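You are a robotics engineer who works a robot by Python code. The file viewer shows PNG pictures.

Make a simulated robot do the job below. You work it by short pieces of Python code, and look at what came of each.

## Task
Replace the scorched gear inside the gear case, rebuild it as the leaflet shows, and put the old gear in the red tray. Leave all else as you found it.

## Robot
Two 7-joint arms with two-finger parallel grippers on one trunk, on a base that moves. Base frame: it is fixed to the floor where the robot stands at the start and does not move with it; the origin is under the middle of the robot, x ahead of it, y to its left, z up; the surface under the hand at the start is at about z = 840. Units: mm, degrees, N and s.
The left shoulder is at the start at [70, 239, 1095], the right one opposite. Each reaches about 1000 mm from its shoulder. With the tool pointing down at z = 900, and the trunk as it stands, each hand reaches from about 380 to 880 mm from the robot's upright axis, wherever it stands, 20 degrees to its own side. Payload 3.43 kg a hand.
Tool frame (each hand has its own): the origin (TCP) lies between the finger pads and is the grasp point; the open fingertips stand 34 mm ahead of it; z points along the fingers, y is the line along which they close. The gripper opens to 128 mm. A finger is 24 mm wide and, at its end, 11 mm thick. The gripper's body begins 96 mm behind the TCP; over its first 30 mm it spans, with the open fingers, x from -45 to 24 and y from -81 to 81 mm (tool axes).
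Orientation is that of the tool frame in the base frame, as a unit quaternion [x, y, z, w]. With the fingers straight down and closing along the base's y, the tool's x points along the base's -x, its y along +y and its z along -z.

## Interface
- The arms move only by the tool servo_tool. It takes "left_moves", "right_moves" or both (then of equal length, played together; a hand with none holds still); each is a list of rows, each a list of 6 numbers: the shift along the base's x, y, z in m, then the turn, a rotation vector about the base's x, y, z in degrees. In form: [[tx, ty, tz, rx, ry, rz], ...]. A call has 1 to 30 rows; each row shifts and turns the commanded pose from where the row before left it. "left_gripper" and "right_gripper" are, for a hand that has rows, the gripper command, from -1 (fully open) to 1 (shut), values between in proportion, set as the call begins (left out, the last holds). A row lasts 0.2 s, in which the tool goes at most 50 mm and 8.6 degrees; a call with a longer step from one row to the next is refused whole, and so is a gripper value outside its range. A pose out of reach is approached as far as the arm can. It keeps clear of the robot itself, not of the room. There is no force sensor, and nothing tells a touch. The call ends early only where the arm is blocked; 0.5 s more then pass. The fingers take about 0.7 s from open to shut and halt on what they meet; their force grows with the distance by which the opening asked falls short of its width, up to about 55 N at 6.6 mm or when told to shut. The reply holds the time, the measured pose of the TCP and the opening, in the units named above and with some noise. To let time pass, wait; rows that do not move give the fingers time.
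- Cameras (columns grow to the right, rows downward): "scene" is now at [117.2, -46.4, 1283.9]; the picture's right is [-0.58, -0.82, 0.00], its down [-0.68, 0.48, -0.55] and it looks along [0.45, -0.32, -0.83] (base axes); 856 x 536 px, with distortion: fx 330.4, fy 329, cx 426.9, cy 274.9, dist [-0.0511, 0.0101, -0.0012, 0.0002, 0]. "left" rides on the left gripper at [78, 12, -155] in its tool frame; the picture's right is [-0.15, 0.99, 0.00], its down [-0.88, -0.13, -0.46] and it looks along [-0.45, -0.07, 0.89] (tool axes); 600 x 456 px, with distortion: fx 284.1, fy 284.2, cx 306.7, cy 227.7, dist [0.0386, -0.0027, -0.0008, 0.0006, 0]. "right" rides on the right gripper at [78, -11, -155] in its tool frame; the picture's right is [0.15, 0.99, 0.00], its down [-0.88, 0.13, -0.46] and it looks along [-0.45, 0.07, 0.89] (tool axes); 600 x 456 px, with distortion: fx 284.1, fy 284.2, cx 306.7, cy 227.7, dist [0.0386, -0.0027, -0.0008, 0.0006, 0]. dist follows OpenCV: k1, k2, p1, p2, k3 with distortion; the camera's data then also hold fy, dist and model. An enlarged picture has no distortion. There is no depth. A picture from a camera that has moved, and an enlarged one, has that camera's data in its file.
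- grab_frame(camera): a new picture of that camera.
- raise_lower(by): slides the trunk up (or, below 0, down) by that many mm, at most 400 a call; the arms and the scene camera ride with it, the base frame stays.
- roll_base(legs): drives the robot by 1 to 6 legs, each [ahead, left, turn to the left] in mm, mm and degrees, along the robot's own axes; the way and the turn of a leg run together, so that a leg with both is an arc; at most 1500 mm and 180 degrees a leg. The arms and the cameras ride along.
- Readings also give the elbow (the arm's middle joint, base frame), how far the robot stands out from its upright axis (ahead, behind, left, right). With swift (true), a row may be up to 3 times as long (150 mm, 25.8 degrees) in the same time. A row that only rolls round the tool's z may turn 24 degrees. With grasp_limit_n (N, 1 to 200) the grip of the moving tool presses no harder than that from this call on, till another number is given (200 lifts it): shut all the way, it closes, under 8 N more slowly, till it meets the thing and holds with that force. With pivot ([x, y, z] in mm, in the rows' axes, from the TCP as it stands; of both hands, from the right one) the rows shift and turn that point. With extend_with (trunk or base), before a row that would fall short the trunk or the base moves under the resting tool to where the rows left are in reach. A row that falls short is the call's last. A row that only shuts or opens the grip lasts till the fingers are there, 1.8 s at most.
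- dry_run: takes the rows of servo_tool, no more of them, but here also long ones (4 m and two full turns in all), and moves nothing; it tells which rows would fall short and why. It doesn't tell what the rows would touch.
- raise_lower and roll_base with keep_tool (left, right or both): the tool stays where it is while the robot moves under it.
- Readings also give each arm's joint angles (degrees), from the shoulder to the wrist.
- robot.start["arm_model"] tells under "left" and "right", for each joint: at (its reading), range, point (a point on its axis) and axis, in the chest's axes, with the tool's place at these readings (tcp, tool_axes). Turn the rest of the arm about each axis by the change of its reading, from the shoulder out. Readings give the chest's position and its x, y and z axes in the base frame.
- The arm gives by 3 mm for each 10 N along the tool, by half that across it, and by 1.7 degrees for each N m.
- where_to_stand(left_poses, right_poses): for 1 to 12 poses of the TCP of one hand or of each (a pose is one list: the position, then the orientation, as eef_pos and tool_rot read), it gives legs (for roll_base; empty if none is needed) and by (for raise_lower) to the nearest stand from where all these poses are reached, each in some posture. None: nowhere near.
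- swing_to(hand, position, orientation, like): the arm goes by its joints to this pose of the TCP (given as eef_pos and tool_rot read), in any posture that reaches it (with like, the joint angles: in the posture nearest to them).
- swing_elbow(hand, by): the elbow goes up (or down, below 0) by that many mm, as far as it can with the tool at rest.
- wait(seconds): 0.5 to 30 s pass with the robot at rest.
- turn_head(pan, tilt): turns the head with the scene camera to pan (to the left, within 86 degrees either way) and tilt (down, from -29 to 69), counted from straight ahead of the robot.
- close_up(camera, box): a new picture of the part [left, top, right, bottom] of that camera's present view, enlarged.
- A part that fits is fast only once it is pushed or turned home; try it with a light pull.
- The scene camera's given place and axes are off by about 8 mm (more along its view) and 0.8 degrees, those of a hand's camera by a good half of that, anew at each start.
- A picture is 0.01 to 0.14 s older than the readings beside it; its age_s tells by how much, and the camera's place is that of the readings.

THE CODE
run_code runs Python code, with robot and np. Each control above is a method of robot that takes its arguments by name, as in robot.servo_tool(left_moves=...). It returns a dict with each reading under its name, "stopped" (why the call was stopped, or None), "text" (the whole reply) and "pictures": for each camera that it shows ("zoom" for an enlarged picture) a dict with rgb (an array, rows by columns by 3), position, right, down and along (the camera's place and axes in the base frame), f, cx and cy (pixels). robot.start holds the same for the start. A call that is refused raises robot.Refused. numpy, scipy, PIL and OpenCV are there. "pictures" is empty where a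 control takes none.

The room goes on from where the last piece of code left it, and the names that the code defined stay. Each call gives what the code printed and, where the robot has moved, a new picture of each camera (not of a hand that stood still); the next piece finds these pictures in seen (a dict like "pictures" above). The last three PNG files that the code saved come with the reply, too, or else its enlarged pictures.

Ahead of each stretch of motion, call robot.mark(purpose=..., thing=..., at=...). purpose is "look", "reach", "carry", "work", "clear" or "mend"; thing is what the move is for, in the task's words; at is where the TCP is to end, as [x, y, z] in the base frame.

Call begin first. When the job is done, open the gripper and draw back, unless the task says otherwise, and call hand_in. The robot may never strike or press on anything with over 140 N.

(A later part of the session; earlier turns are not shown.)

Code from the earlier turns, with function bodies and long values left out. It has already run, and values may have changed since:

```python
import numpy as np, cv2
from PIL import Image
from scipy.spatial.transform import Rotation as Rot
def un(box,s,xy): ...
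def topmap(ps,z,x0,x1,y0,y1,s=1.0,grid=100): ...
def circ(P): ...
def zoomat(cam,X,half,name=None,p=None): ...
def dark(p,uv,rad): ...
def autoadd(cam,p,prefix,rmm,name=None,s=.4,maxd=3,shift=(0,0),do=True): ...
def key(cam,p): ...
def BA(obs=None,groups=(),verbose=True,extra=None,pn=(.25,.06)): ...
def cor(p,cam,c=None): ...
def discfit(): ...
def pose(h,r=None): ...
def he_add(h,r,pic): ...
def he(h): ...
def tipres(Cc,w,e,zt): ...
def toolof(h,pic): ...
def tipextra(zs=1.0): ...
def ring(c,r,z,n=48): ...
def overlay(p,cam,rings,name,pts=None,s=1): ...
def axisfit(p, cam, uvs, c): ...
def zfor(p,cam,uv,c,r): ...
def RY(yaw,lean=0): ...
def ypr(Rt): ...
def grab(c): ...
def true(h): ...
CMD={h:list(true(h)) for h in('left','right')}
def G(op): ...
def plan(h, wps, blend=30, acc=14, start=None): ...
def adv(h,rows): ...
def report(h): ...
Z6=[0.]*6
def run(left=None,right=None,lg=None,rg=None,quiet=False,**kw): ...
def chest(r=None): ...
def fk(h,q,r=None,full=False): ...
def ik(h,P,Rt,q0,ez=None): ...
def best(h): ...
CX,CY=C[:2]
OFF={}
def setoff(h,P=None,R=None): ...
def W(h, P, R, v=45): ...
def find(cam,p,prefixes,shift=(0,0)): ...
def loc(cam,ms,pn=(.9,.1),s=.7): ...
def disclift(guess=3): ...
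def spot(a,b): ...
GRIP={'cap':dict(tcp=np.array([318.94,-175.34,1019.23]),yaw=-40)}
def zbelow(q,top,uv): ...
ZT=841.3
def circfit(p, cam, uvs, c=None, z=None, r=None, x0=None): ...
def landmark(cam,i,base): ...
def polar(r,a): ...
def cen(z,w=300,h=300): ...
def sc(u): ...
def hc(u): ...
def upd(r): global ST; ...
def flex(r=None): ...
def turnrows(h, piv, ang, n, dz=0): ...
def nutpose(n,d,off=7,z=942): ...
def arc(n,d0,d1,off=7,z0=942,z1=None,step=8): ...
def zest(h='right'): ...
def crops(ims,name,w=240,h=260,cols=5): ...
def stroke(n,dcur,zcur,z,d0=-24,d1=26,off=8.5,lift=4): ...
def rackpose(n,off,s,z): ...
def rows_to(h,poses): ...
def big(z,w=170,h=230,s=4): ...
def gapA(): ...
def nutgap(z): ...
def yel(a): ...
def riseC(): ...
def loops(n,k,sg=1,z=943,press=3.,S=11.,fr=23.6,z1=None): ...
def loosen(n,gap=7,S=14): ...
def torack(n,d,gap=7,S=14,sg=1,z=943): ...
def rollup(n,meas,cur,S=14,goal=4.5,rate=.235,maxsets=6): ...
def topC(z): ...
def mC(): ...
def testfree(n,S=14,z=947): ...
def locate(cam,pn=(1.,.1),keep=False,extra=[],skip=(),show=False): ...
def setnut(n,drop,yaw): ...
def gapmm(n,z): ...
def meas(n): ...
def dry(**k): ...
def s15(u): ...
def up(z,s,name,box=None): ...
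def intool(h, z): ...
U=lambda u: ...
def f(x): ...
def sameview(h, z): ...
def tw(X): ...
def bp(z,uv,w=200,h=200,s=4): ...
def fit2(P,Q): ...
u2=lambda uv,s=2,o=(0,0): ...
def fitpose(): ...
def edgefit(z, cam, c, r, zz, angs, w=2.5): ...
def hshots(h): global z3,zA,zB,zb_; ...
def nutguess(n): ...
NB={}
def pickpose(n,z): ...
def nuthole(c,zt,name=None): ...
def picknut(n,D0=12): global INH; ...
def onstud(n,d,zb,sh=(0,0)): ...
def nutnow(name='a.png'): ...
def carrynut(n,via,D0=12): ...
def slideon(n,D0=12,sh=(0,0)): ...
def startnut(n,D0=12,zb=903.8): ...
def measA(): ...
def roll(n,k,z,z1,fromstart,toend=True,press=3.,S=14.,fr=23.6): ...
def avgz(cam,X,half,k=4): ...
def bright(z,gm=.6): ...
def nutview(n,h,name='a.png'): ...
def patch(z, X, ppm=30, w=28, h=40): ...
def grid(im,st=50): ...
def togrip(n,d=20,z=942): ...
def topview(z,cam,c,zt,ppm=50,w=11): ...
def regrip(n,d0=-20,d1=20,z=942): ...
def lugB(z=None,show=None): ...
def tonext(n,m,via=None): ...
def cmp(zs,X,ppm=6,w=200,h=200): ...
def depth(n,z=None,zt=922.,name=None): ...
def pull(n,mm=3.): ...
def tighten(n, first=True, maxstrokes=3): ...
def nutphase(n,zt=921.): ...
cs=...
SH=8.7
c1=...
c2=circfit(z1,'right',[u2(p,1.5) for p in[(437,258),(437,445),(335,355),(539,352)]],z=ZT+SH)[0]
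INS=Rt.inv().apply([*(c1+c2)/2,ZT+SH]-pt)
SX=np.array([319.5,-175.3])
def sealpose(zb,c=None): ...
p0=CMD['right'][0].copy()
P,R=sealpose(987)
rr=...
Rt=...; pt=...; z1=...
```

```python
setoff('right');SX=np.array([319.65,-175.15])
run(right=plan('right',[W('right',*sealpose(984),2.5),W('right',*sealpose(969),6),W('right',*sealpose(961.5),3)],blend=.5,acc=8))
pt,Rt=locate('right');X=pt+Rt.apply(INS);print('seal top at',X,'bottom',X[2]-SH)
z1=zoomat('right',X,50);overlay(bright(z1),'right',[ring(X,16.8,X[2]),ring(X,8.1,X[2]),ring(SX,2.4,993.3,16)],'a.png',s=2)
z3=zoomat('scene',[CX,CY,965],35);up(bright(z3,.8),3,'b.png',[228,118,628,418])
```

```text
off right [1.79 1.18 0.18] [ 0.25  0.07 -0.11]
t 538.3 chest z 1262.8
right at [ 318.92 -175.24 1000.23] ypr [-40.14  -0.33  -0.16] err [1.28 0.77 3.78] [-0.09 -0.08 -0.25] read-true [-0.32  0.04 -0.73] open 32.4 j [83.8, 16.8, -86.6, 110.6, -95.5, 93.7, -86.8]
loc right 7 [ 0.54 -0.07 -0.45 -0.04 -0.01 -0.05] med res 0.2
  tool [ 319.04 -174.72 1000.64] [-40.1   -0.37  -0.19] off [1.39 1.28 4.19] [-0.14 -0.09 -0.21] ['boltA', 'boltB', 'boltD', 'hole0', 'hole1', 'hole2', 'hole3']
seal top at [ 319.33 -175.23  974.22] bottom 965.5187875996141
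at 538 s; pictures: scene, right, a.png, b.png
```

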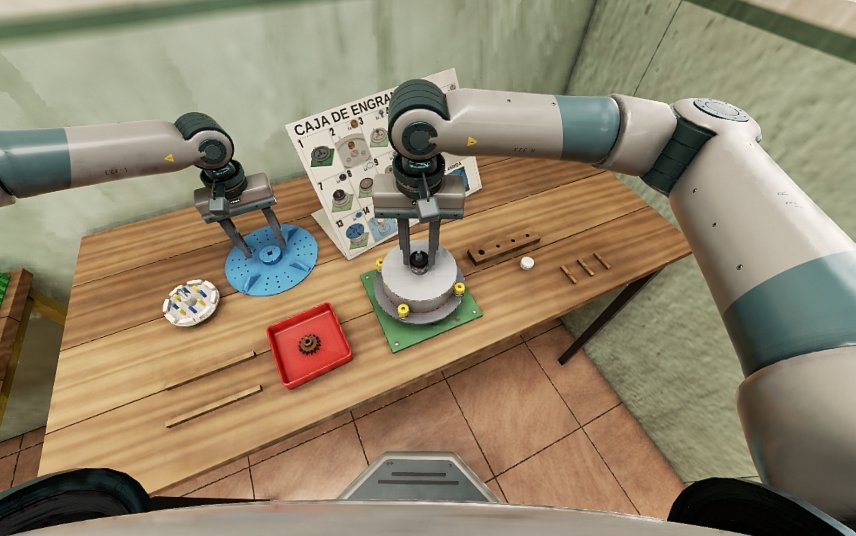

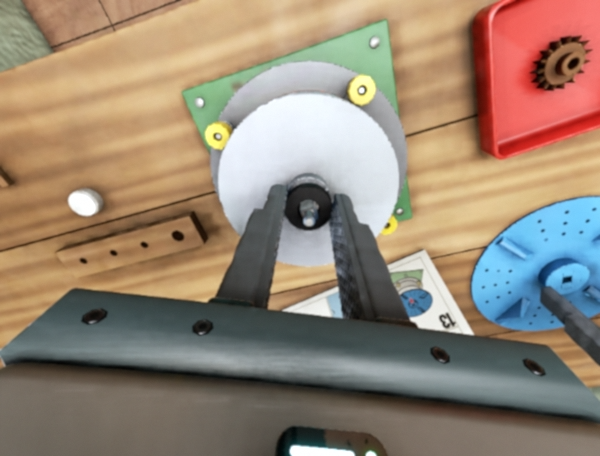

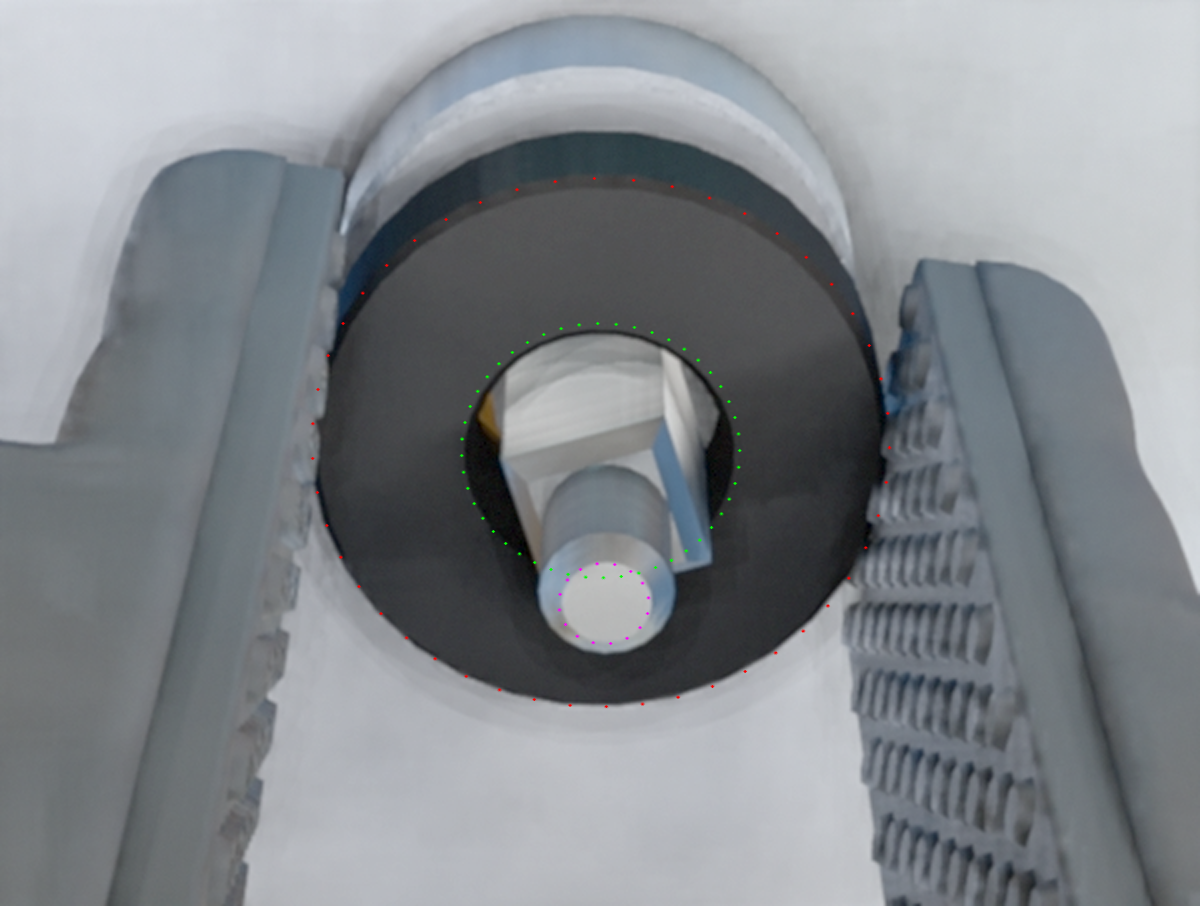

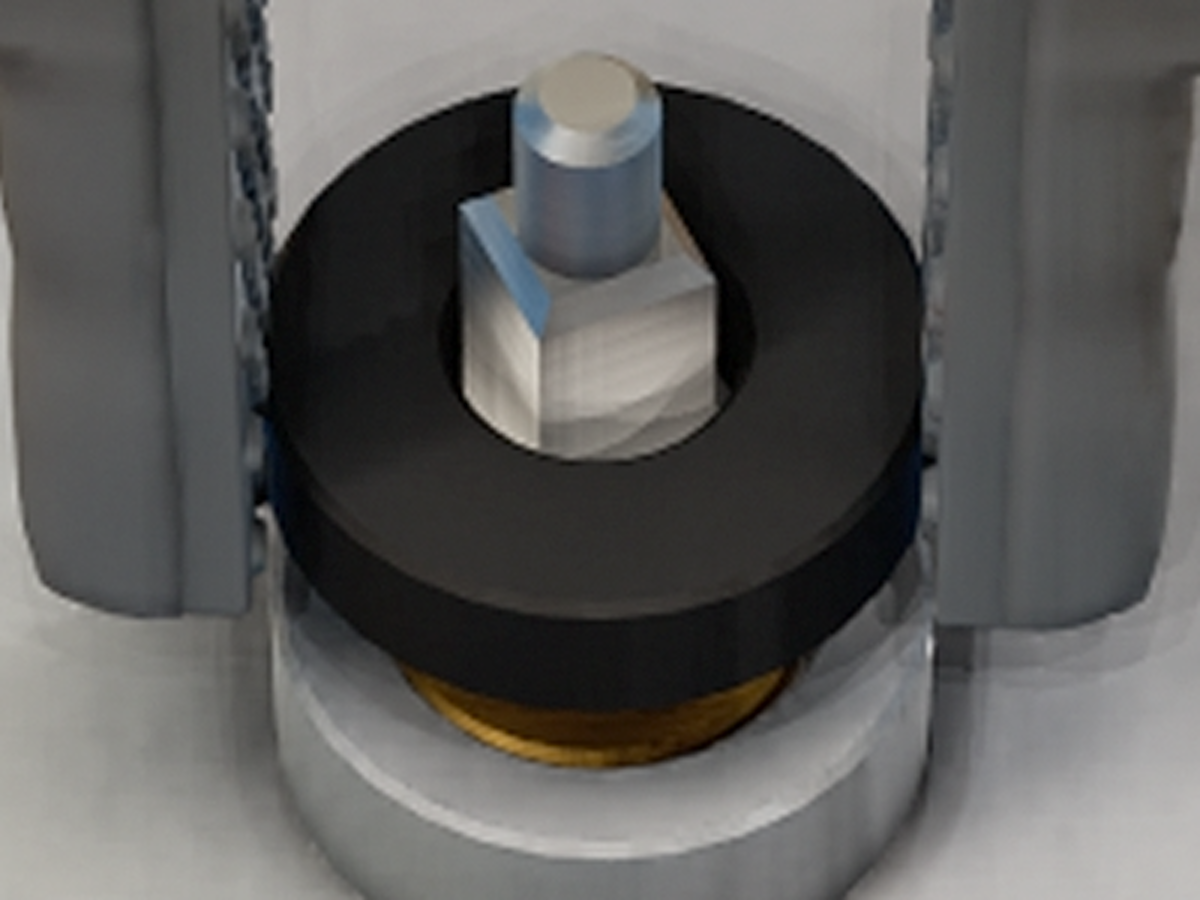

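```python
p0=CMD['right'][0].copy()
robot.mark(purpose="mend",thing="black seal ring",at=sealpose(953)[0])
run(right=[[0,0,.0025,0,0,0],[.0003,.0002,.0017,0,0,0],[.0002,.00015,0,0,0,0],[0,0,-.002,0,0,0],[0,0,-.002,0,0,0]])
pt,Rt=locate('right');X=pt+Rt.apply(INS);print('seal top at',X,'bottom',X[2]-SH)
z1=zoomat('right',X,50);overlay(bright(z1),'right',[ring(X,16.8,X[2]),ring(X,8.1,X[2]),ring(SX,2.4,993.3,16)],'a.png',s=2)
z3=zoomat('scene',[CX,CY,965],35);up(bright(z3,.8),3,'b.png',[228,118,628,418])
```

```text
t 539.4 chest z 1262.7
right at [ 318.21 -174.11 1000.73] ypr [-40.06  -0.26  -0.11] err [0.06 1.55 4.08] [ 0.   -0.06 -0.17] read-true [ 0.69 -1.09 -1.23] open 32.4 j [83.8, 16.8, -86.6, 110.5, -95.4, 93.7, -86.9]
loc right 7 [ 0.11  0.57  0.56 -0.07 -0.03  0.02] med res 0.16
  tool [ 319.03 -174.6  1000.59] [-40.09  -0.33  -0.12] off [0.88 1.06 3.94] [-0.05 -0.1  -0.2 ] ['boltA', 'boltB', 'boltD', 'hole0', 'hole1', 'hole2', 'hole3']
seal top at [ 319.33 -175.06  974.17] bottom 965.4674357945655
at 539 s; pictures: scene, a.png, b.png
```

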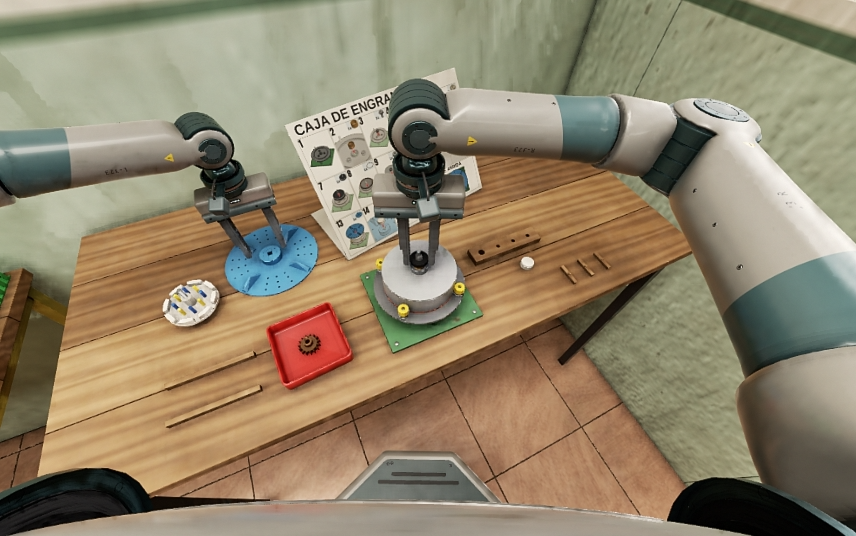

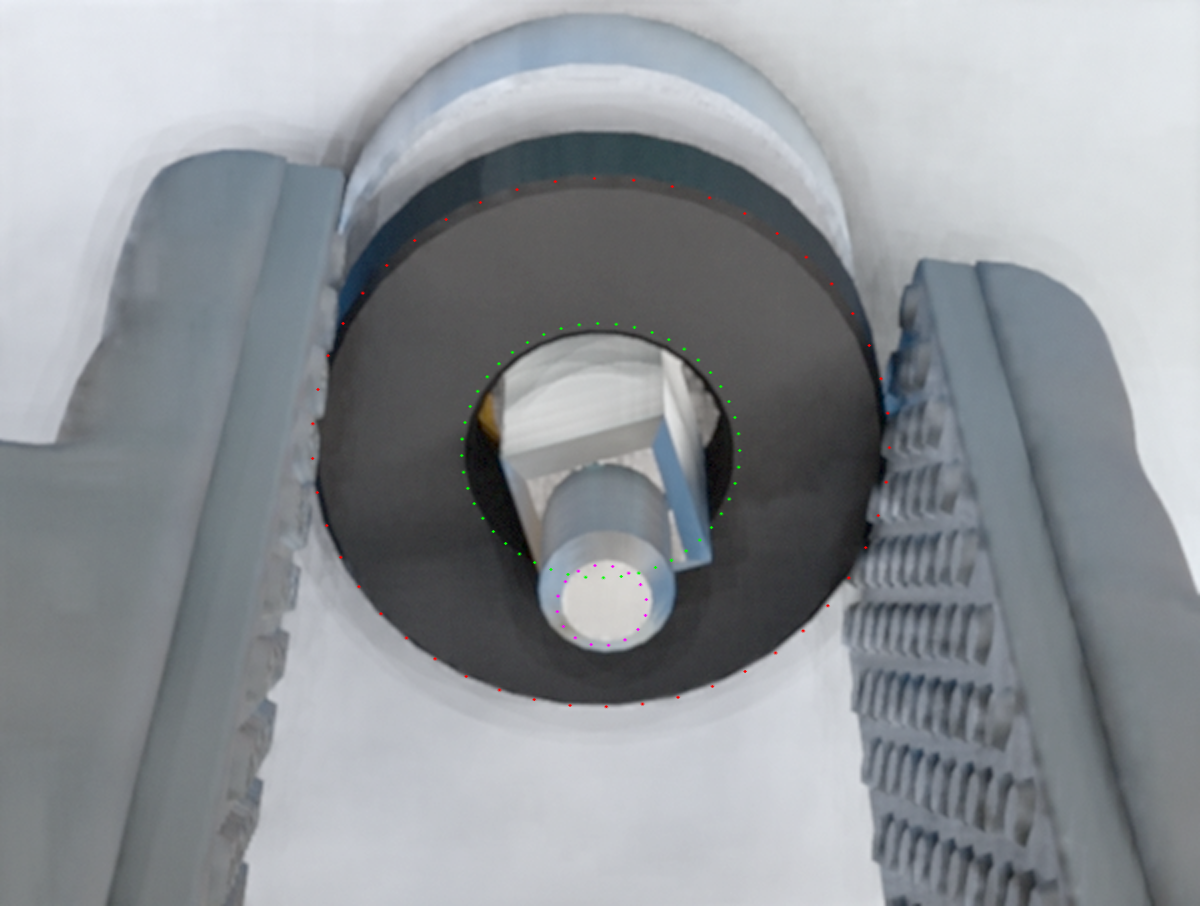

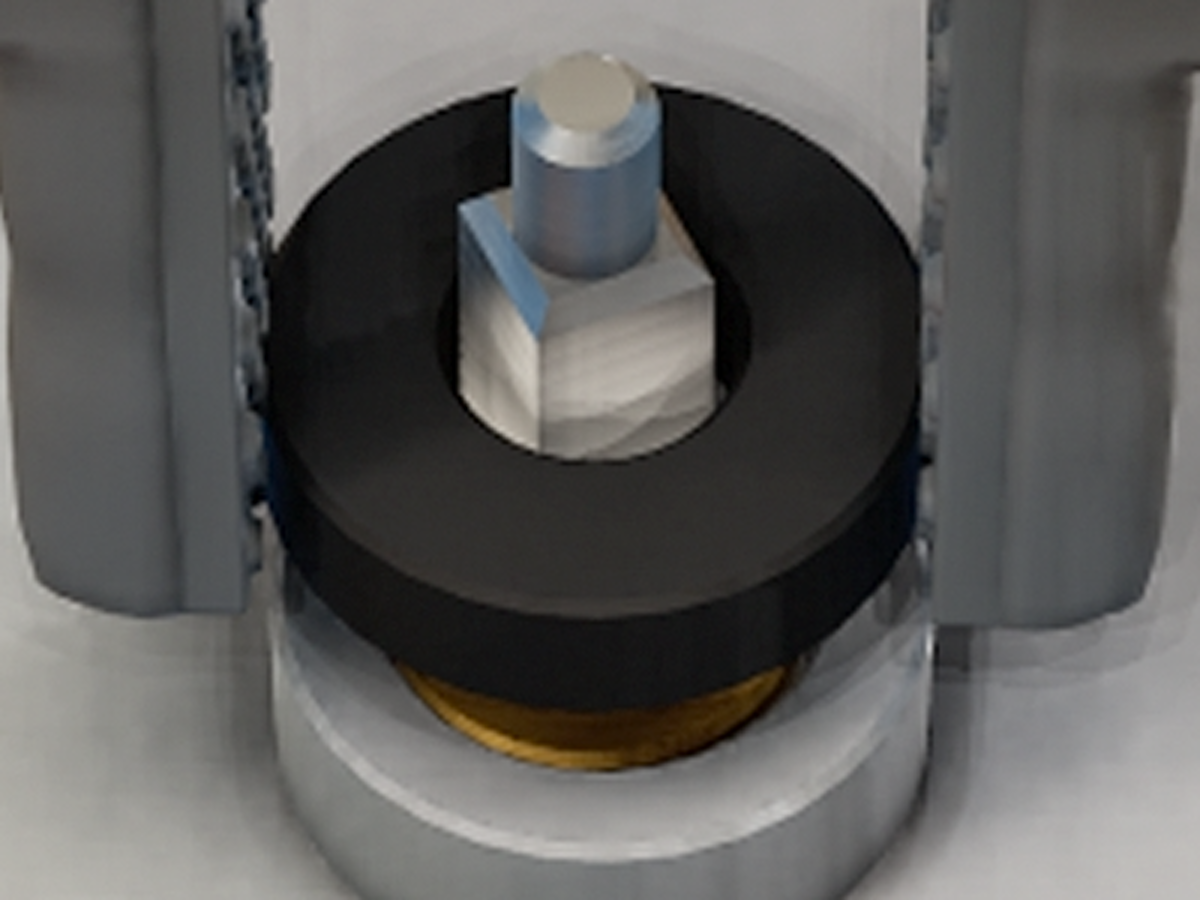

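```python
run(right=[[0,0,.0035,0,0,0],[.0001,.0001,.003,0,0,0]])
pt,Rt=locate('right');X=pt+Rt.apply(INS);print('seal top at',X,'bottom',X[2]-SH)
z1=zoomat('right',X,50);overlay(bright(z1),'right',[ring(X,16.8,X[2]),ring(X,8.1,X[2]),ring(SX,2.4,993.3,16)],'a.png',s=2)
locate('scene');z3=zoomat('scene',[CX,CY,965],35);up(bright(z3,.6),3,'b.png',[228,118,628,418])
```

```text
t 540.2 chest z 1261.8
right at [ 318.7  -175.11 1001.28] ypr [-40.04  -0.09  -0.21] err [ 0.46  0.45 -1.87] [ 0.03  0.14 -0.15] read-true [ 1.1  -0.69 -0.78] open 32.4 j [84.0, 16.8, -86.5, 110.6, -95.2, 93.8, -86.8]
loc right 7 [ 0.66  0.38  0.36 -0.06 -0.03  0.04] med res 0.16
  tool [ 319.57 -174.97 1001.22] [-40.09  -0.15  -0.21] off [ 1.33  0.59 -1.93] [-0.01  0.09 -0.2 ] ['boltA', 'boltB', 'boltD', 'hole0', 'hole1', 'hole2', 'hole3']
seal top at [ 319.78 -175.41  974.8 ] bottom 966.0997457207035
loc scene 7 [ 0.06  0.18 -0.08 -0.03  0.02  0.  ] med res 0.23
at 540 s; pictures: scene, a.png, b.png
```

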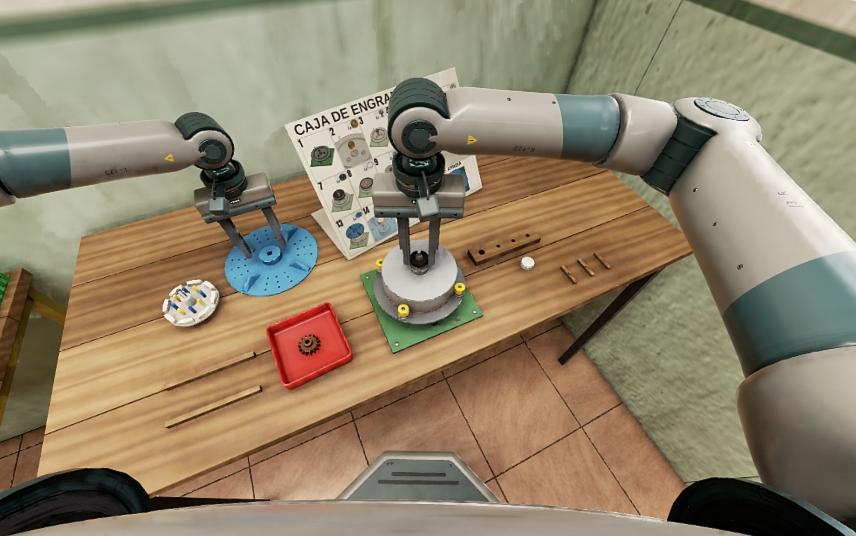

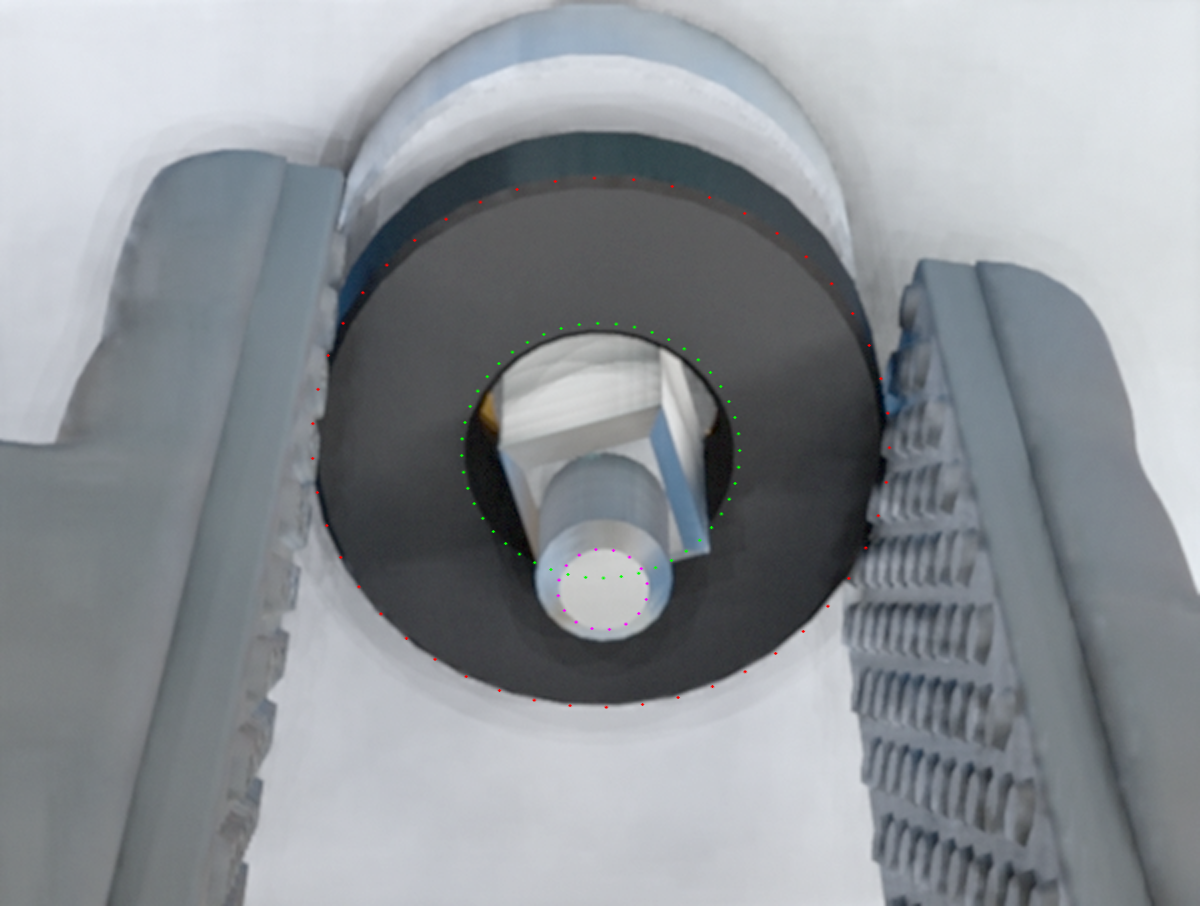

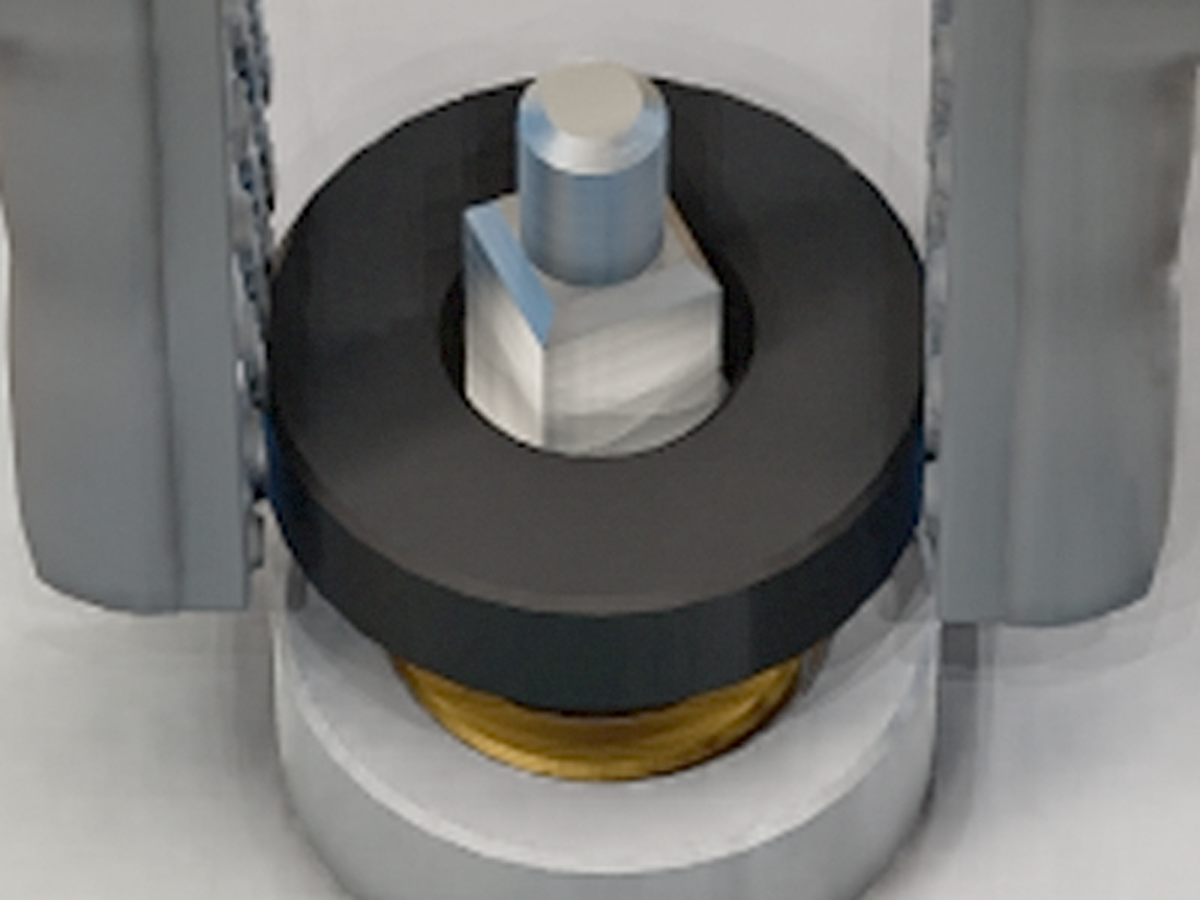

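```python
robot.mark(purpose="carry",thing="black seal ring",at=sealpose(953)[0])
run(right=[[0,.0003,0,0,0,0],[0,0,-.002,0,0,0],[0,0,-.002,0,0,0],[0,0,-.0025,0,0,0]])
pt,Rt=locate('right');X=pt+Rt.apply(INS);print('seal top at',X,'bottom',X[2]-SH)
z1=zoomat('right',X,50);overlay(bright(z1),'right',[ring(X,16.8,X[2]),ring(X,8.1,X[2]),ring(SX,2.4,993.3,16)],'a.png',s=2)
locate('scene');z3=zoomat('scene',[CX,CY,965],35);up(bright(z3,.6),3,'b.png',[228,118,628,418])
```

```text
t 541.2 chest z 1263.2
right at [ 318.71 -174.29  999.87] ypr [-40.17  -0.31  -0.24] err [0.46 0.97 3.23] [-0.13 -0.01 -0.28] read-true [0.39 0.59 0.23] open 32.4 j [83.9, 16.6, -86.7, 110.6, -95.5, 93.7, -86.7]
loc right 7 [ 0.88  0.35 -0.4  -0.06  0.01 -0.04] med res 0.17
  tool [ 319.42 -173.66 1000.46] [-40.13  -0.36  -0.24] off [1.17 1.6  3.81] [-0.17 -0.05 -0.24] ['boltA', 'boltB', 'boltD', 'hole0', 'hole1', 'hole2', 'hole3']
seal top at [ 319.69 -174.18  974.04] bottom 965.3383904689637
loc scene 7 [ 0.05  0.16 -0.07 -0.03  0.02  0.  ] med res 0.2
at 541 s; pictures: scene, a.png, b.png
```

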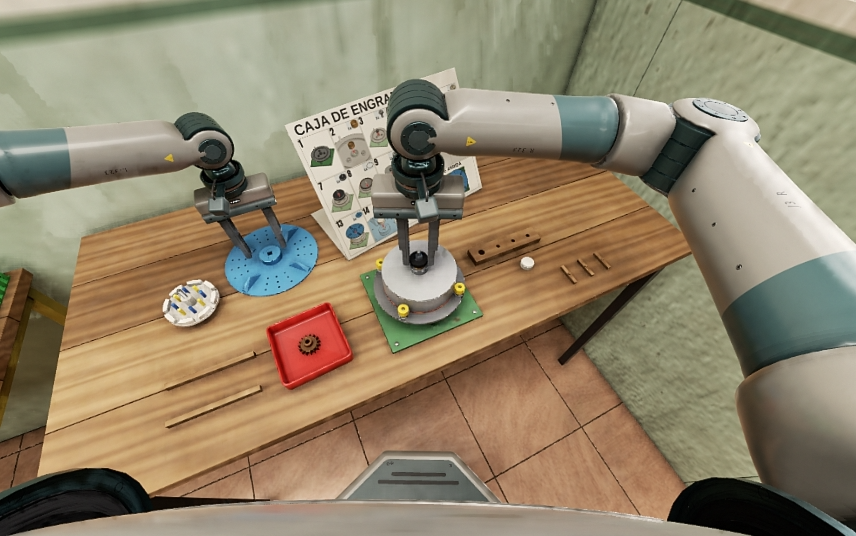

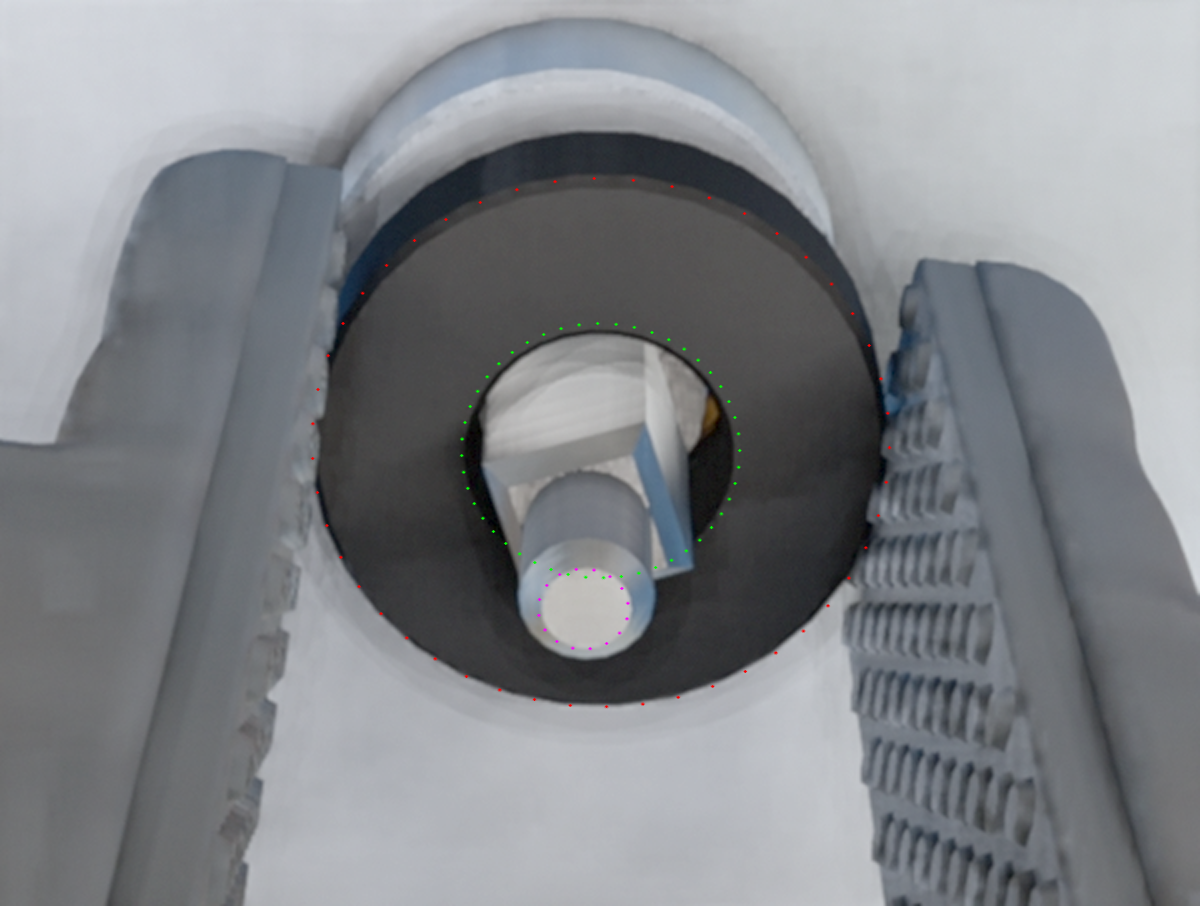

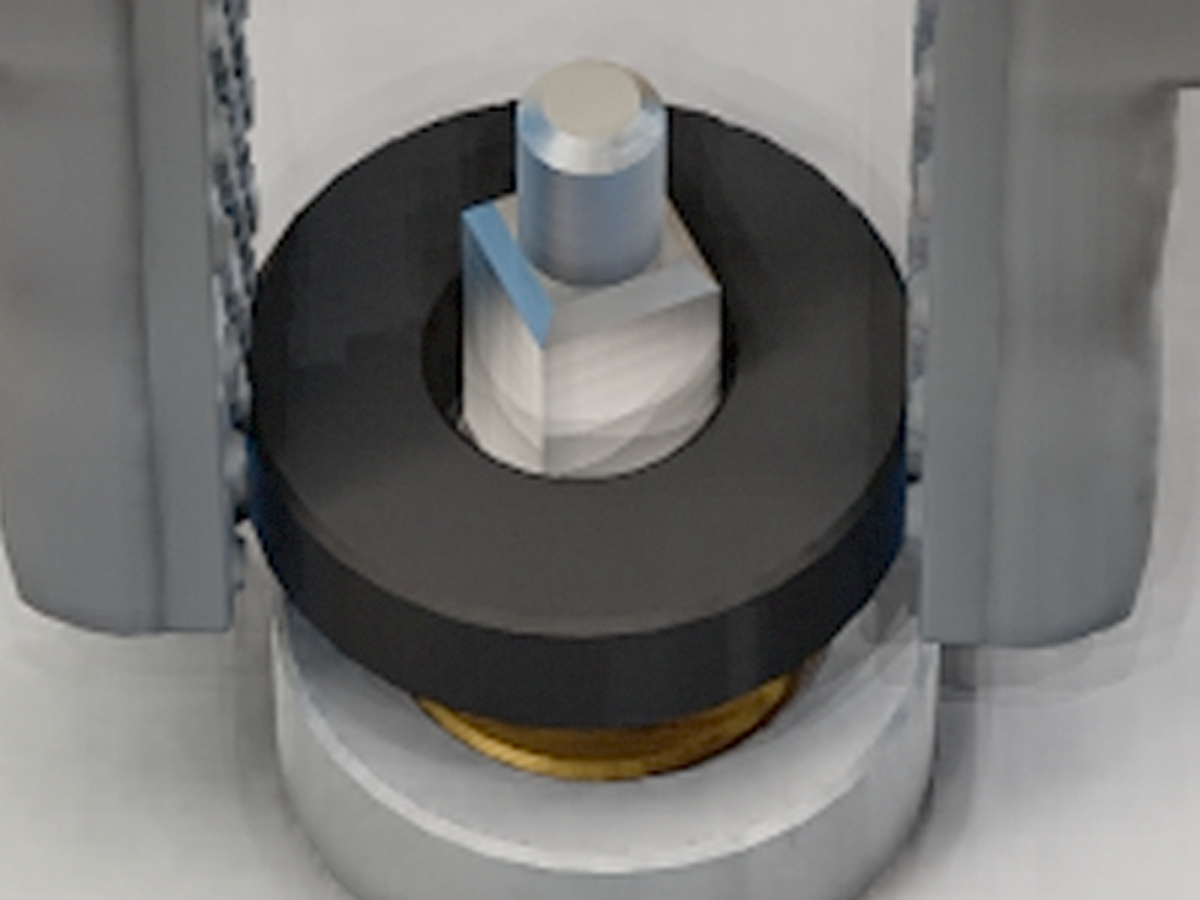

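```python
robot.mark(purpose="work",thing="black seal ring",at=sealpose(953)[0])
run(right=[[0,-.0005,.0008,0,0,0],[0,-.0005,0,0,0,0],[0,-.0005,0,0,0,0],[0,-.0004,0,0,0,0]])
def sealshots():
    global pt,Rt,X,z1,z3
    pt,Rt=locate('right');X=pt+Rt.apply(INS);print('seal top at',X,'bottom',X[2]-SH)
    z1=zoomat('right',X,50);overlay(bright(z1),'right',[ring(X,16.8,X[2]),ring(X,8.1,X[2]),ring(SX,2.4,993.3,16)],'a.png',s=2)
    locate('scene');z3=zoomat('scene',[CX,CY,965],35);up(bright(z3,.6),3,'b.png',[228,118,628,418])
sealshots()
```

```text
t 542.3 chest z 1262.3
right at [ 319.98 -173.17  999.65] ypr [-40.07  -0.13  -0.14] err [1.73 3.99 2.2 ] [ 0.06  0.06 -0.18] read-true [-0.68 -0.93  0.45] open 32.4 j [83.8, 16.7, -86.6, 110.4, -95.4, 93.7, -87.0]
loc right 7 [-0.52  0.4  -0.57 -0.06 -0.07 -0.04] med res 0.17
  tool [ 319.81 -173.93 1000.42] [-40.07  -0.2   -0.21] off [1.56 3.23 2.97] [-0.04  0.06 -0.18] ['boltA', 'boltB', 'boltD', 'hole0', 'hole1', 'hole2', 'hole3']
seal top at [ 320.03 -174.39  973.99] bottom 965.2948833183831
loc scene 7 [ 0.07  0.15 -0.08 -0.02  0.02 -0.  ] med res 0.21
at 542 s; pictures: scene, a.png, b.png
```

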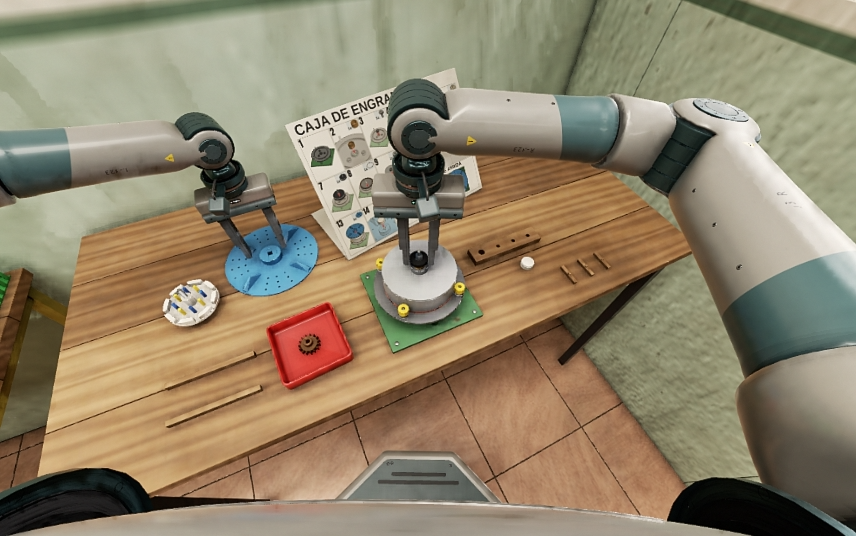

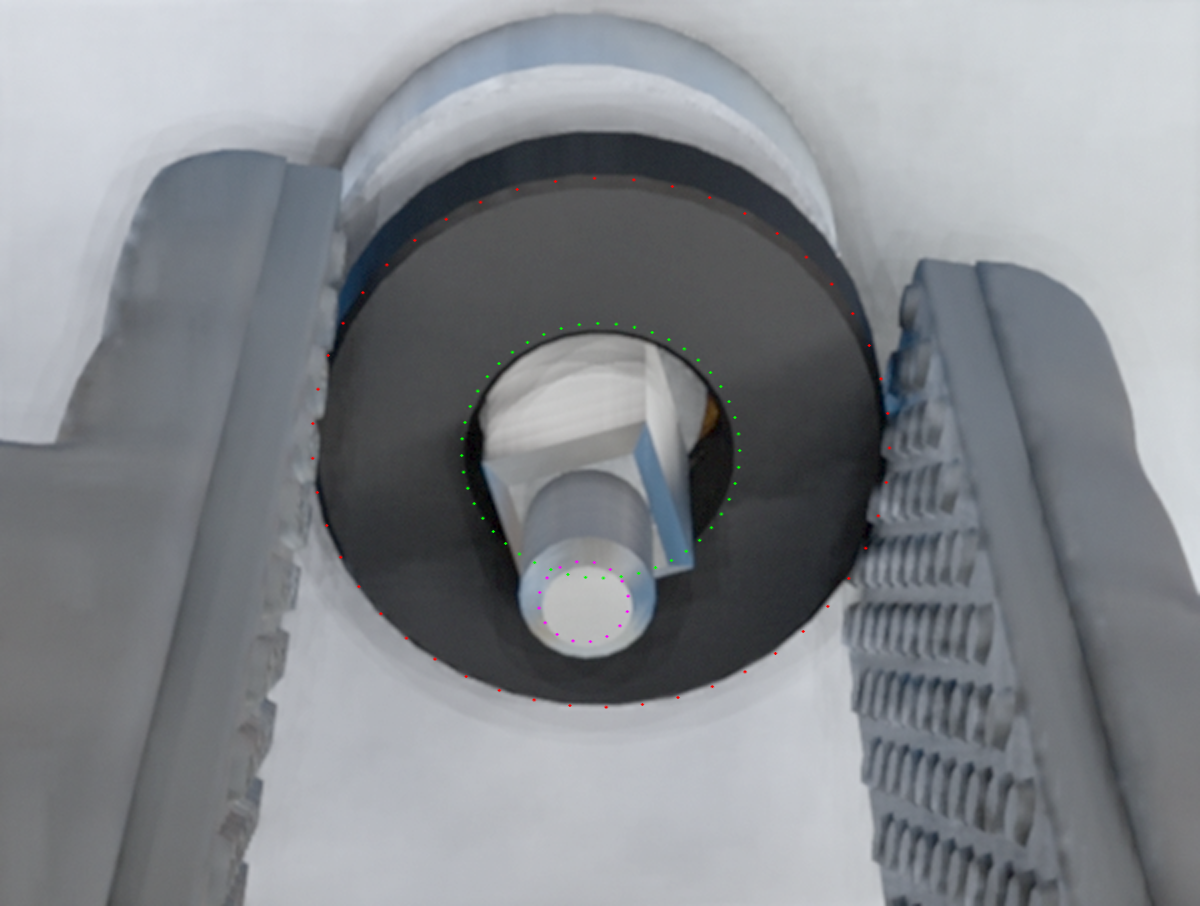

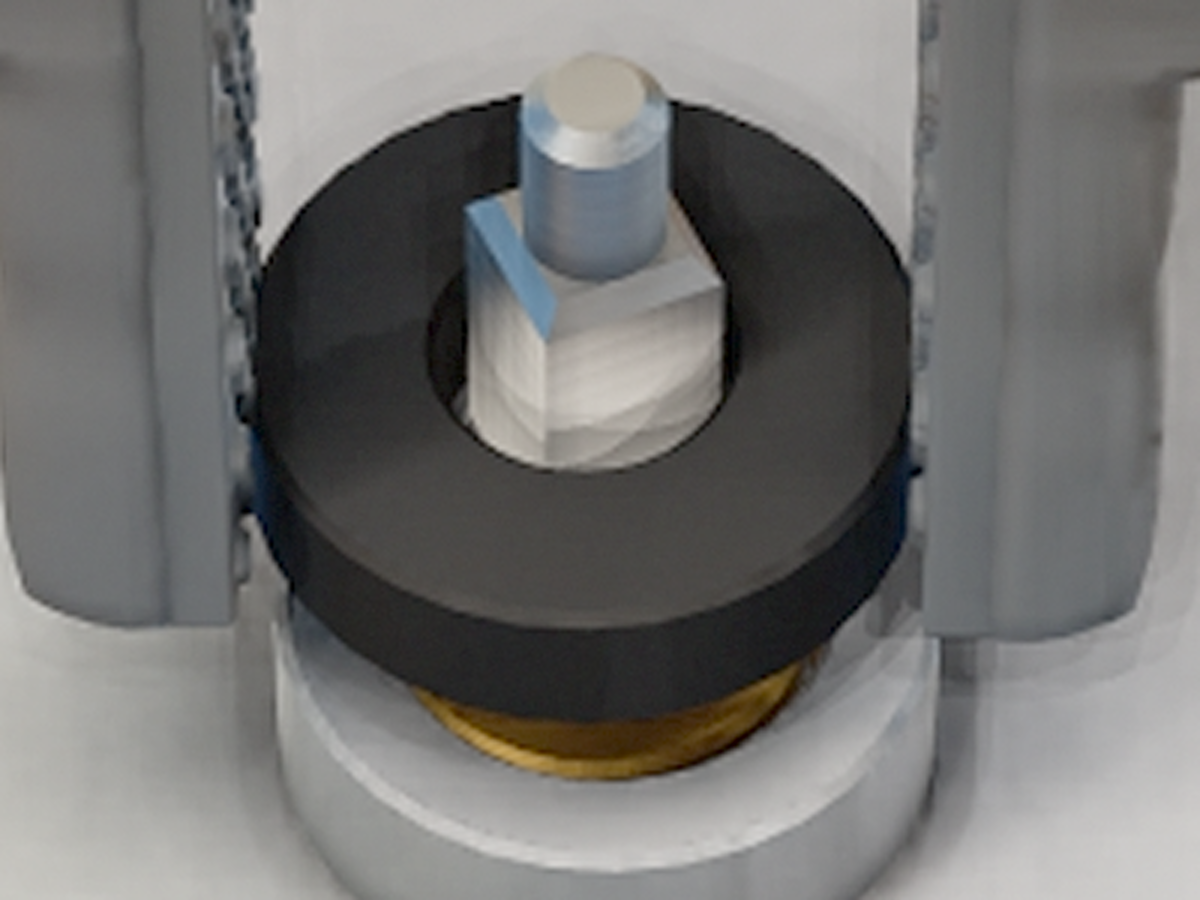

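```python
run(right=[[-.0007,.0002,.0005,0,0,0],[-.0003,0,.0005,0,0,0],[0,0,.0004,0,0,0]])
sealshots()
```

```text
t 543.2 chest z 1261.1
right at [ 319.36 -174.85 1000.1 ] ypr [-40.08  -0.35   0.11] err [2.11 2.11 1.25] [ 0.11 -0.27 -0.19] read-true [-0.66  0.15 -1.1 ] open 32.4 j [83.8, 16.9, -86.6, 110.7, -95.5, 93.5, -86.9]
loc right 7 [ 0.36 -0.17 -0.55 -0.02 -0.02 -0.07] med res 0.19
  tool [ 319.22 -174.4  1000.54] [-40.03  -0.38   0.06] off [1.98 2.56 1.69] [ 0.06 -0.26 -0.14] ['boltA', 'boltB', 'boltD', 'hole0', 'hole1', 'hole2', 'hole3']
seal top at [ 319.59 -174.81  974.12] bottom 965.4159337196188
loc scene 7 [ 0.07  0.17 -0.09 -0.03  0.02 -0.  ] med res 0.23
at 543 s; pictures: scene, a.png, b.png
```

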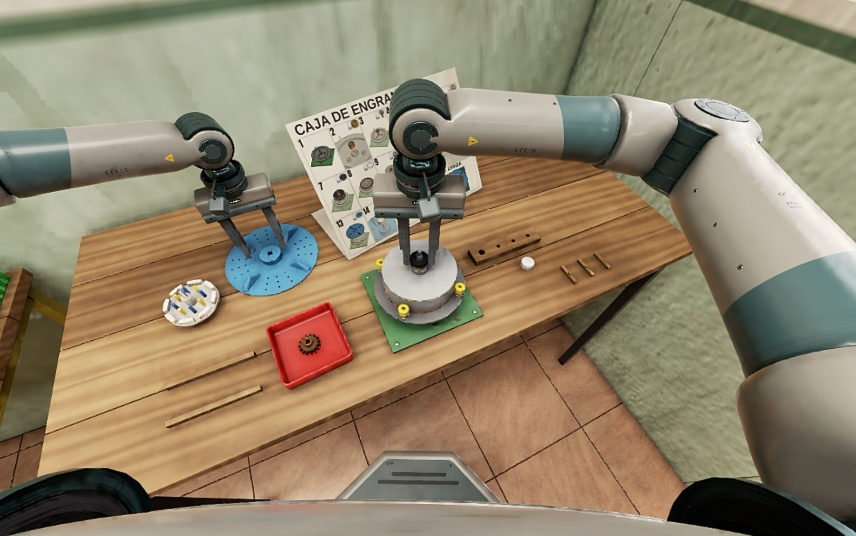

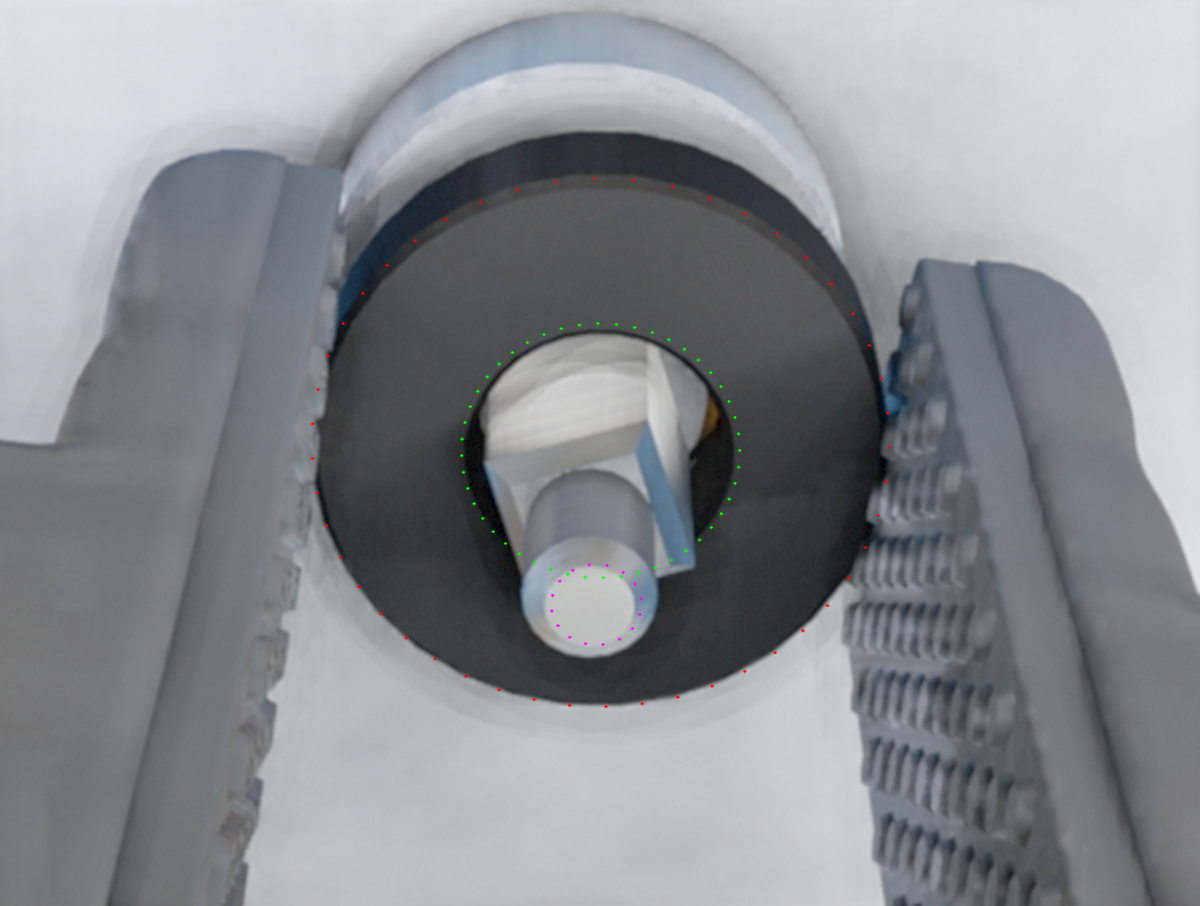

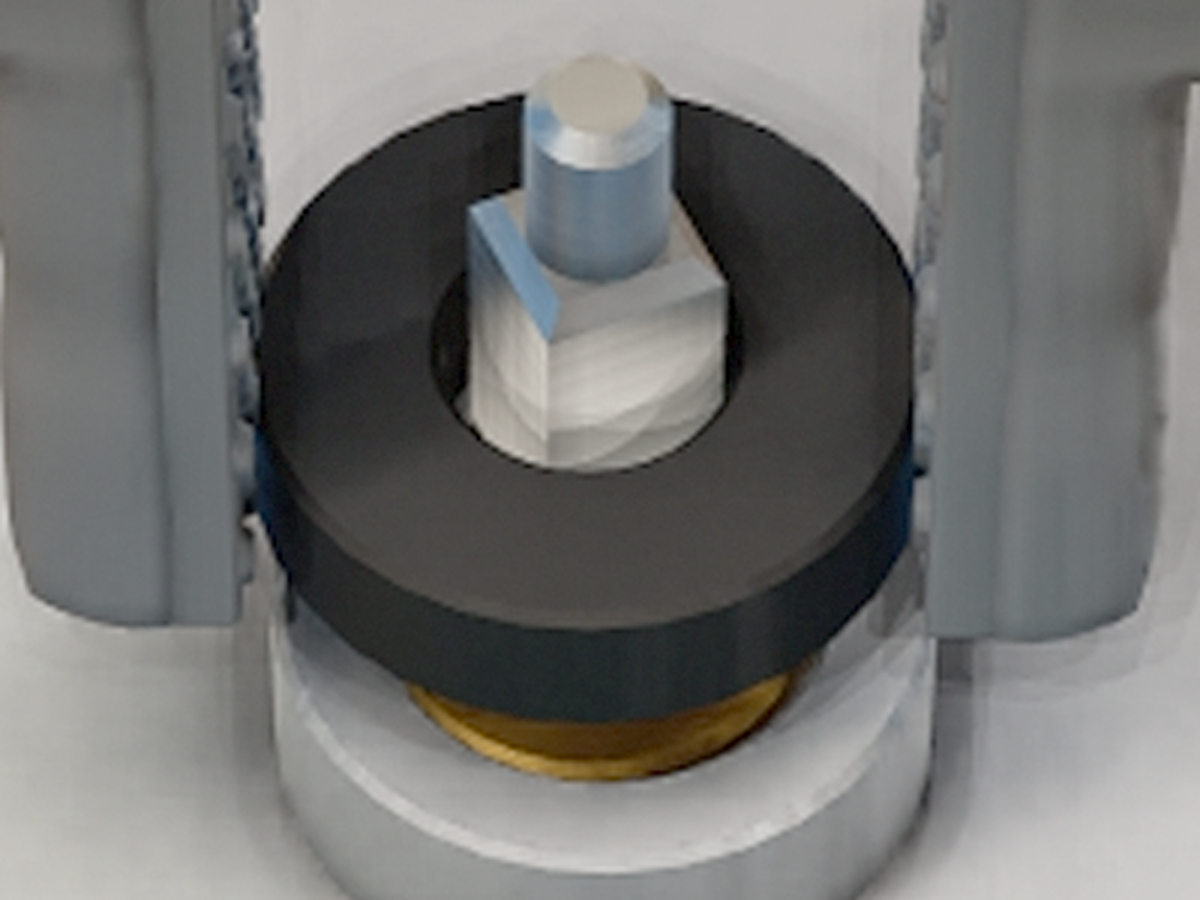

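```python
run(right=[[-.00035,-.00045,-.0001,0,0,0]]*4)
sealshots()
```

```text
t 544.2 chest z 1261.0
right at [ 318.36 -176.96  998.88] ypr [-40.16  -0.14  -0.08] err [2.51 1.8  0.43] [ 0.1   0.01 -0.27] read-true [-0.96  0.96 -2.08] open 32.4 j [83.7, 17.2, -86.6, 110.9, -95.6, 93.4, -87.0]
loc right 7 [ 0.7  -0.45  0.37 -0.    0.07 -0.07] med res 0.21
  tool [ 318.65 -176.07  998.35] [-40.07  -0.14  -0.05] off [ 2.8   2.68 -0.09] [ 0.12 -0.01 -0.18] ['boltA', 'boltB', 'boltD', 'hole0', 'hole1', 'hole2', 'hole3']
seal top at [ 318.9  -176.46  971.93] bottom 963.2306358420033
loc scene 7 [ 0.08  0.15 -0.08 -0.03  0.02  0.  ] med res 0.22
at 544 s; pictures: scene, a.png, b.png
```

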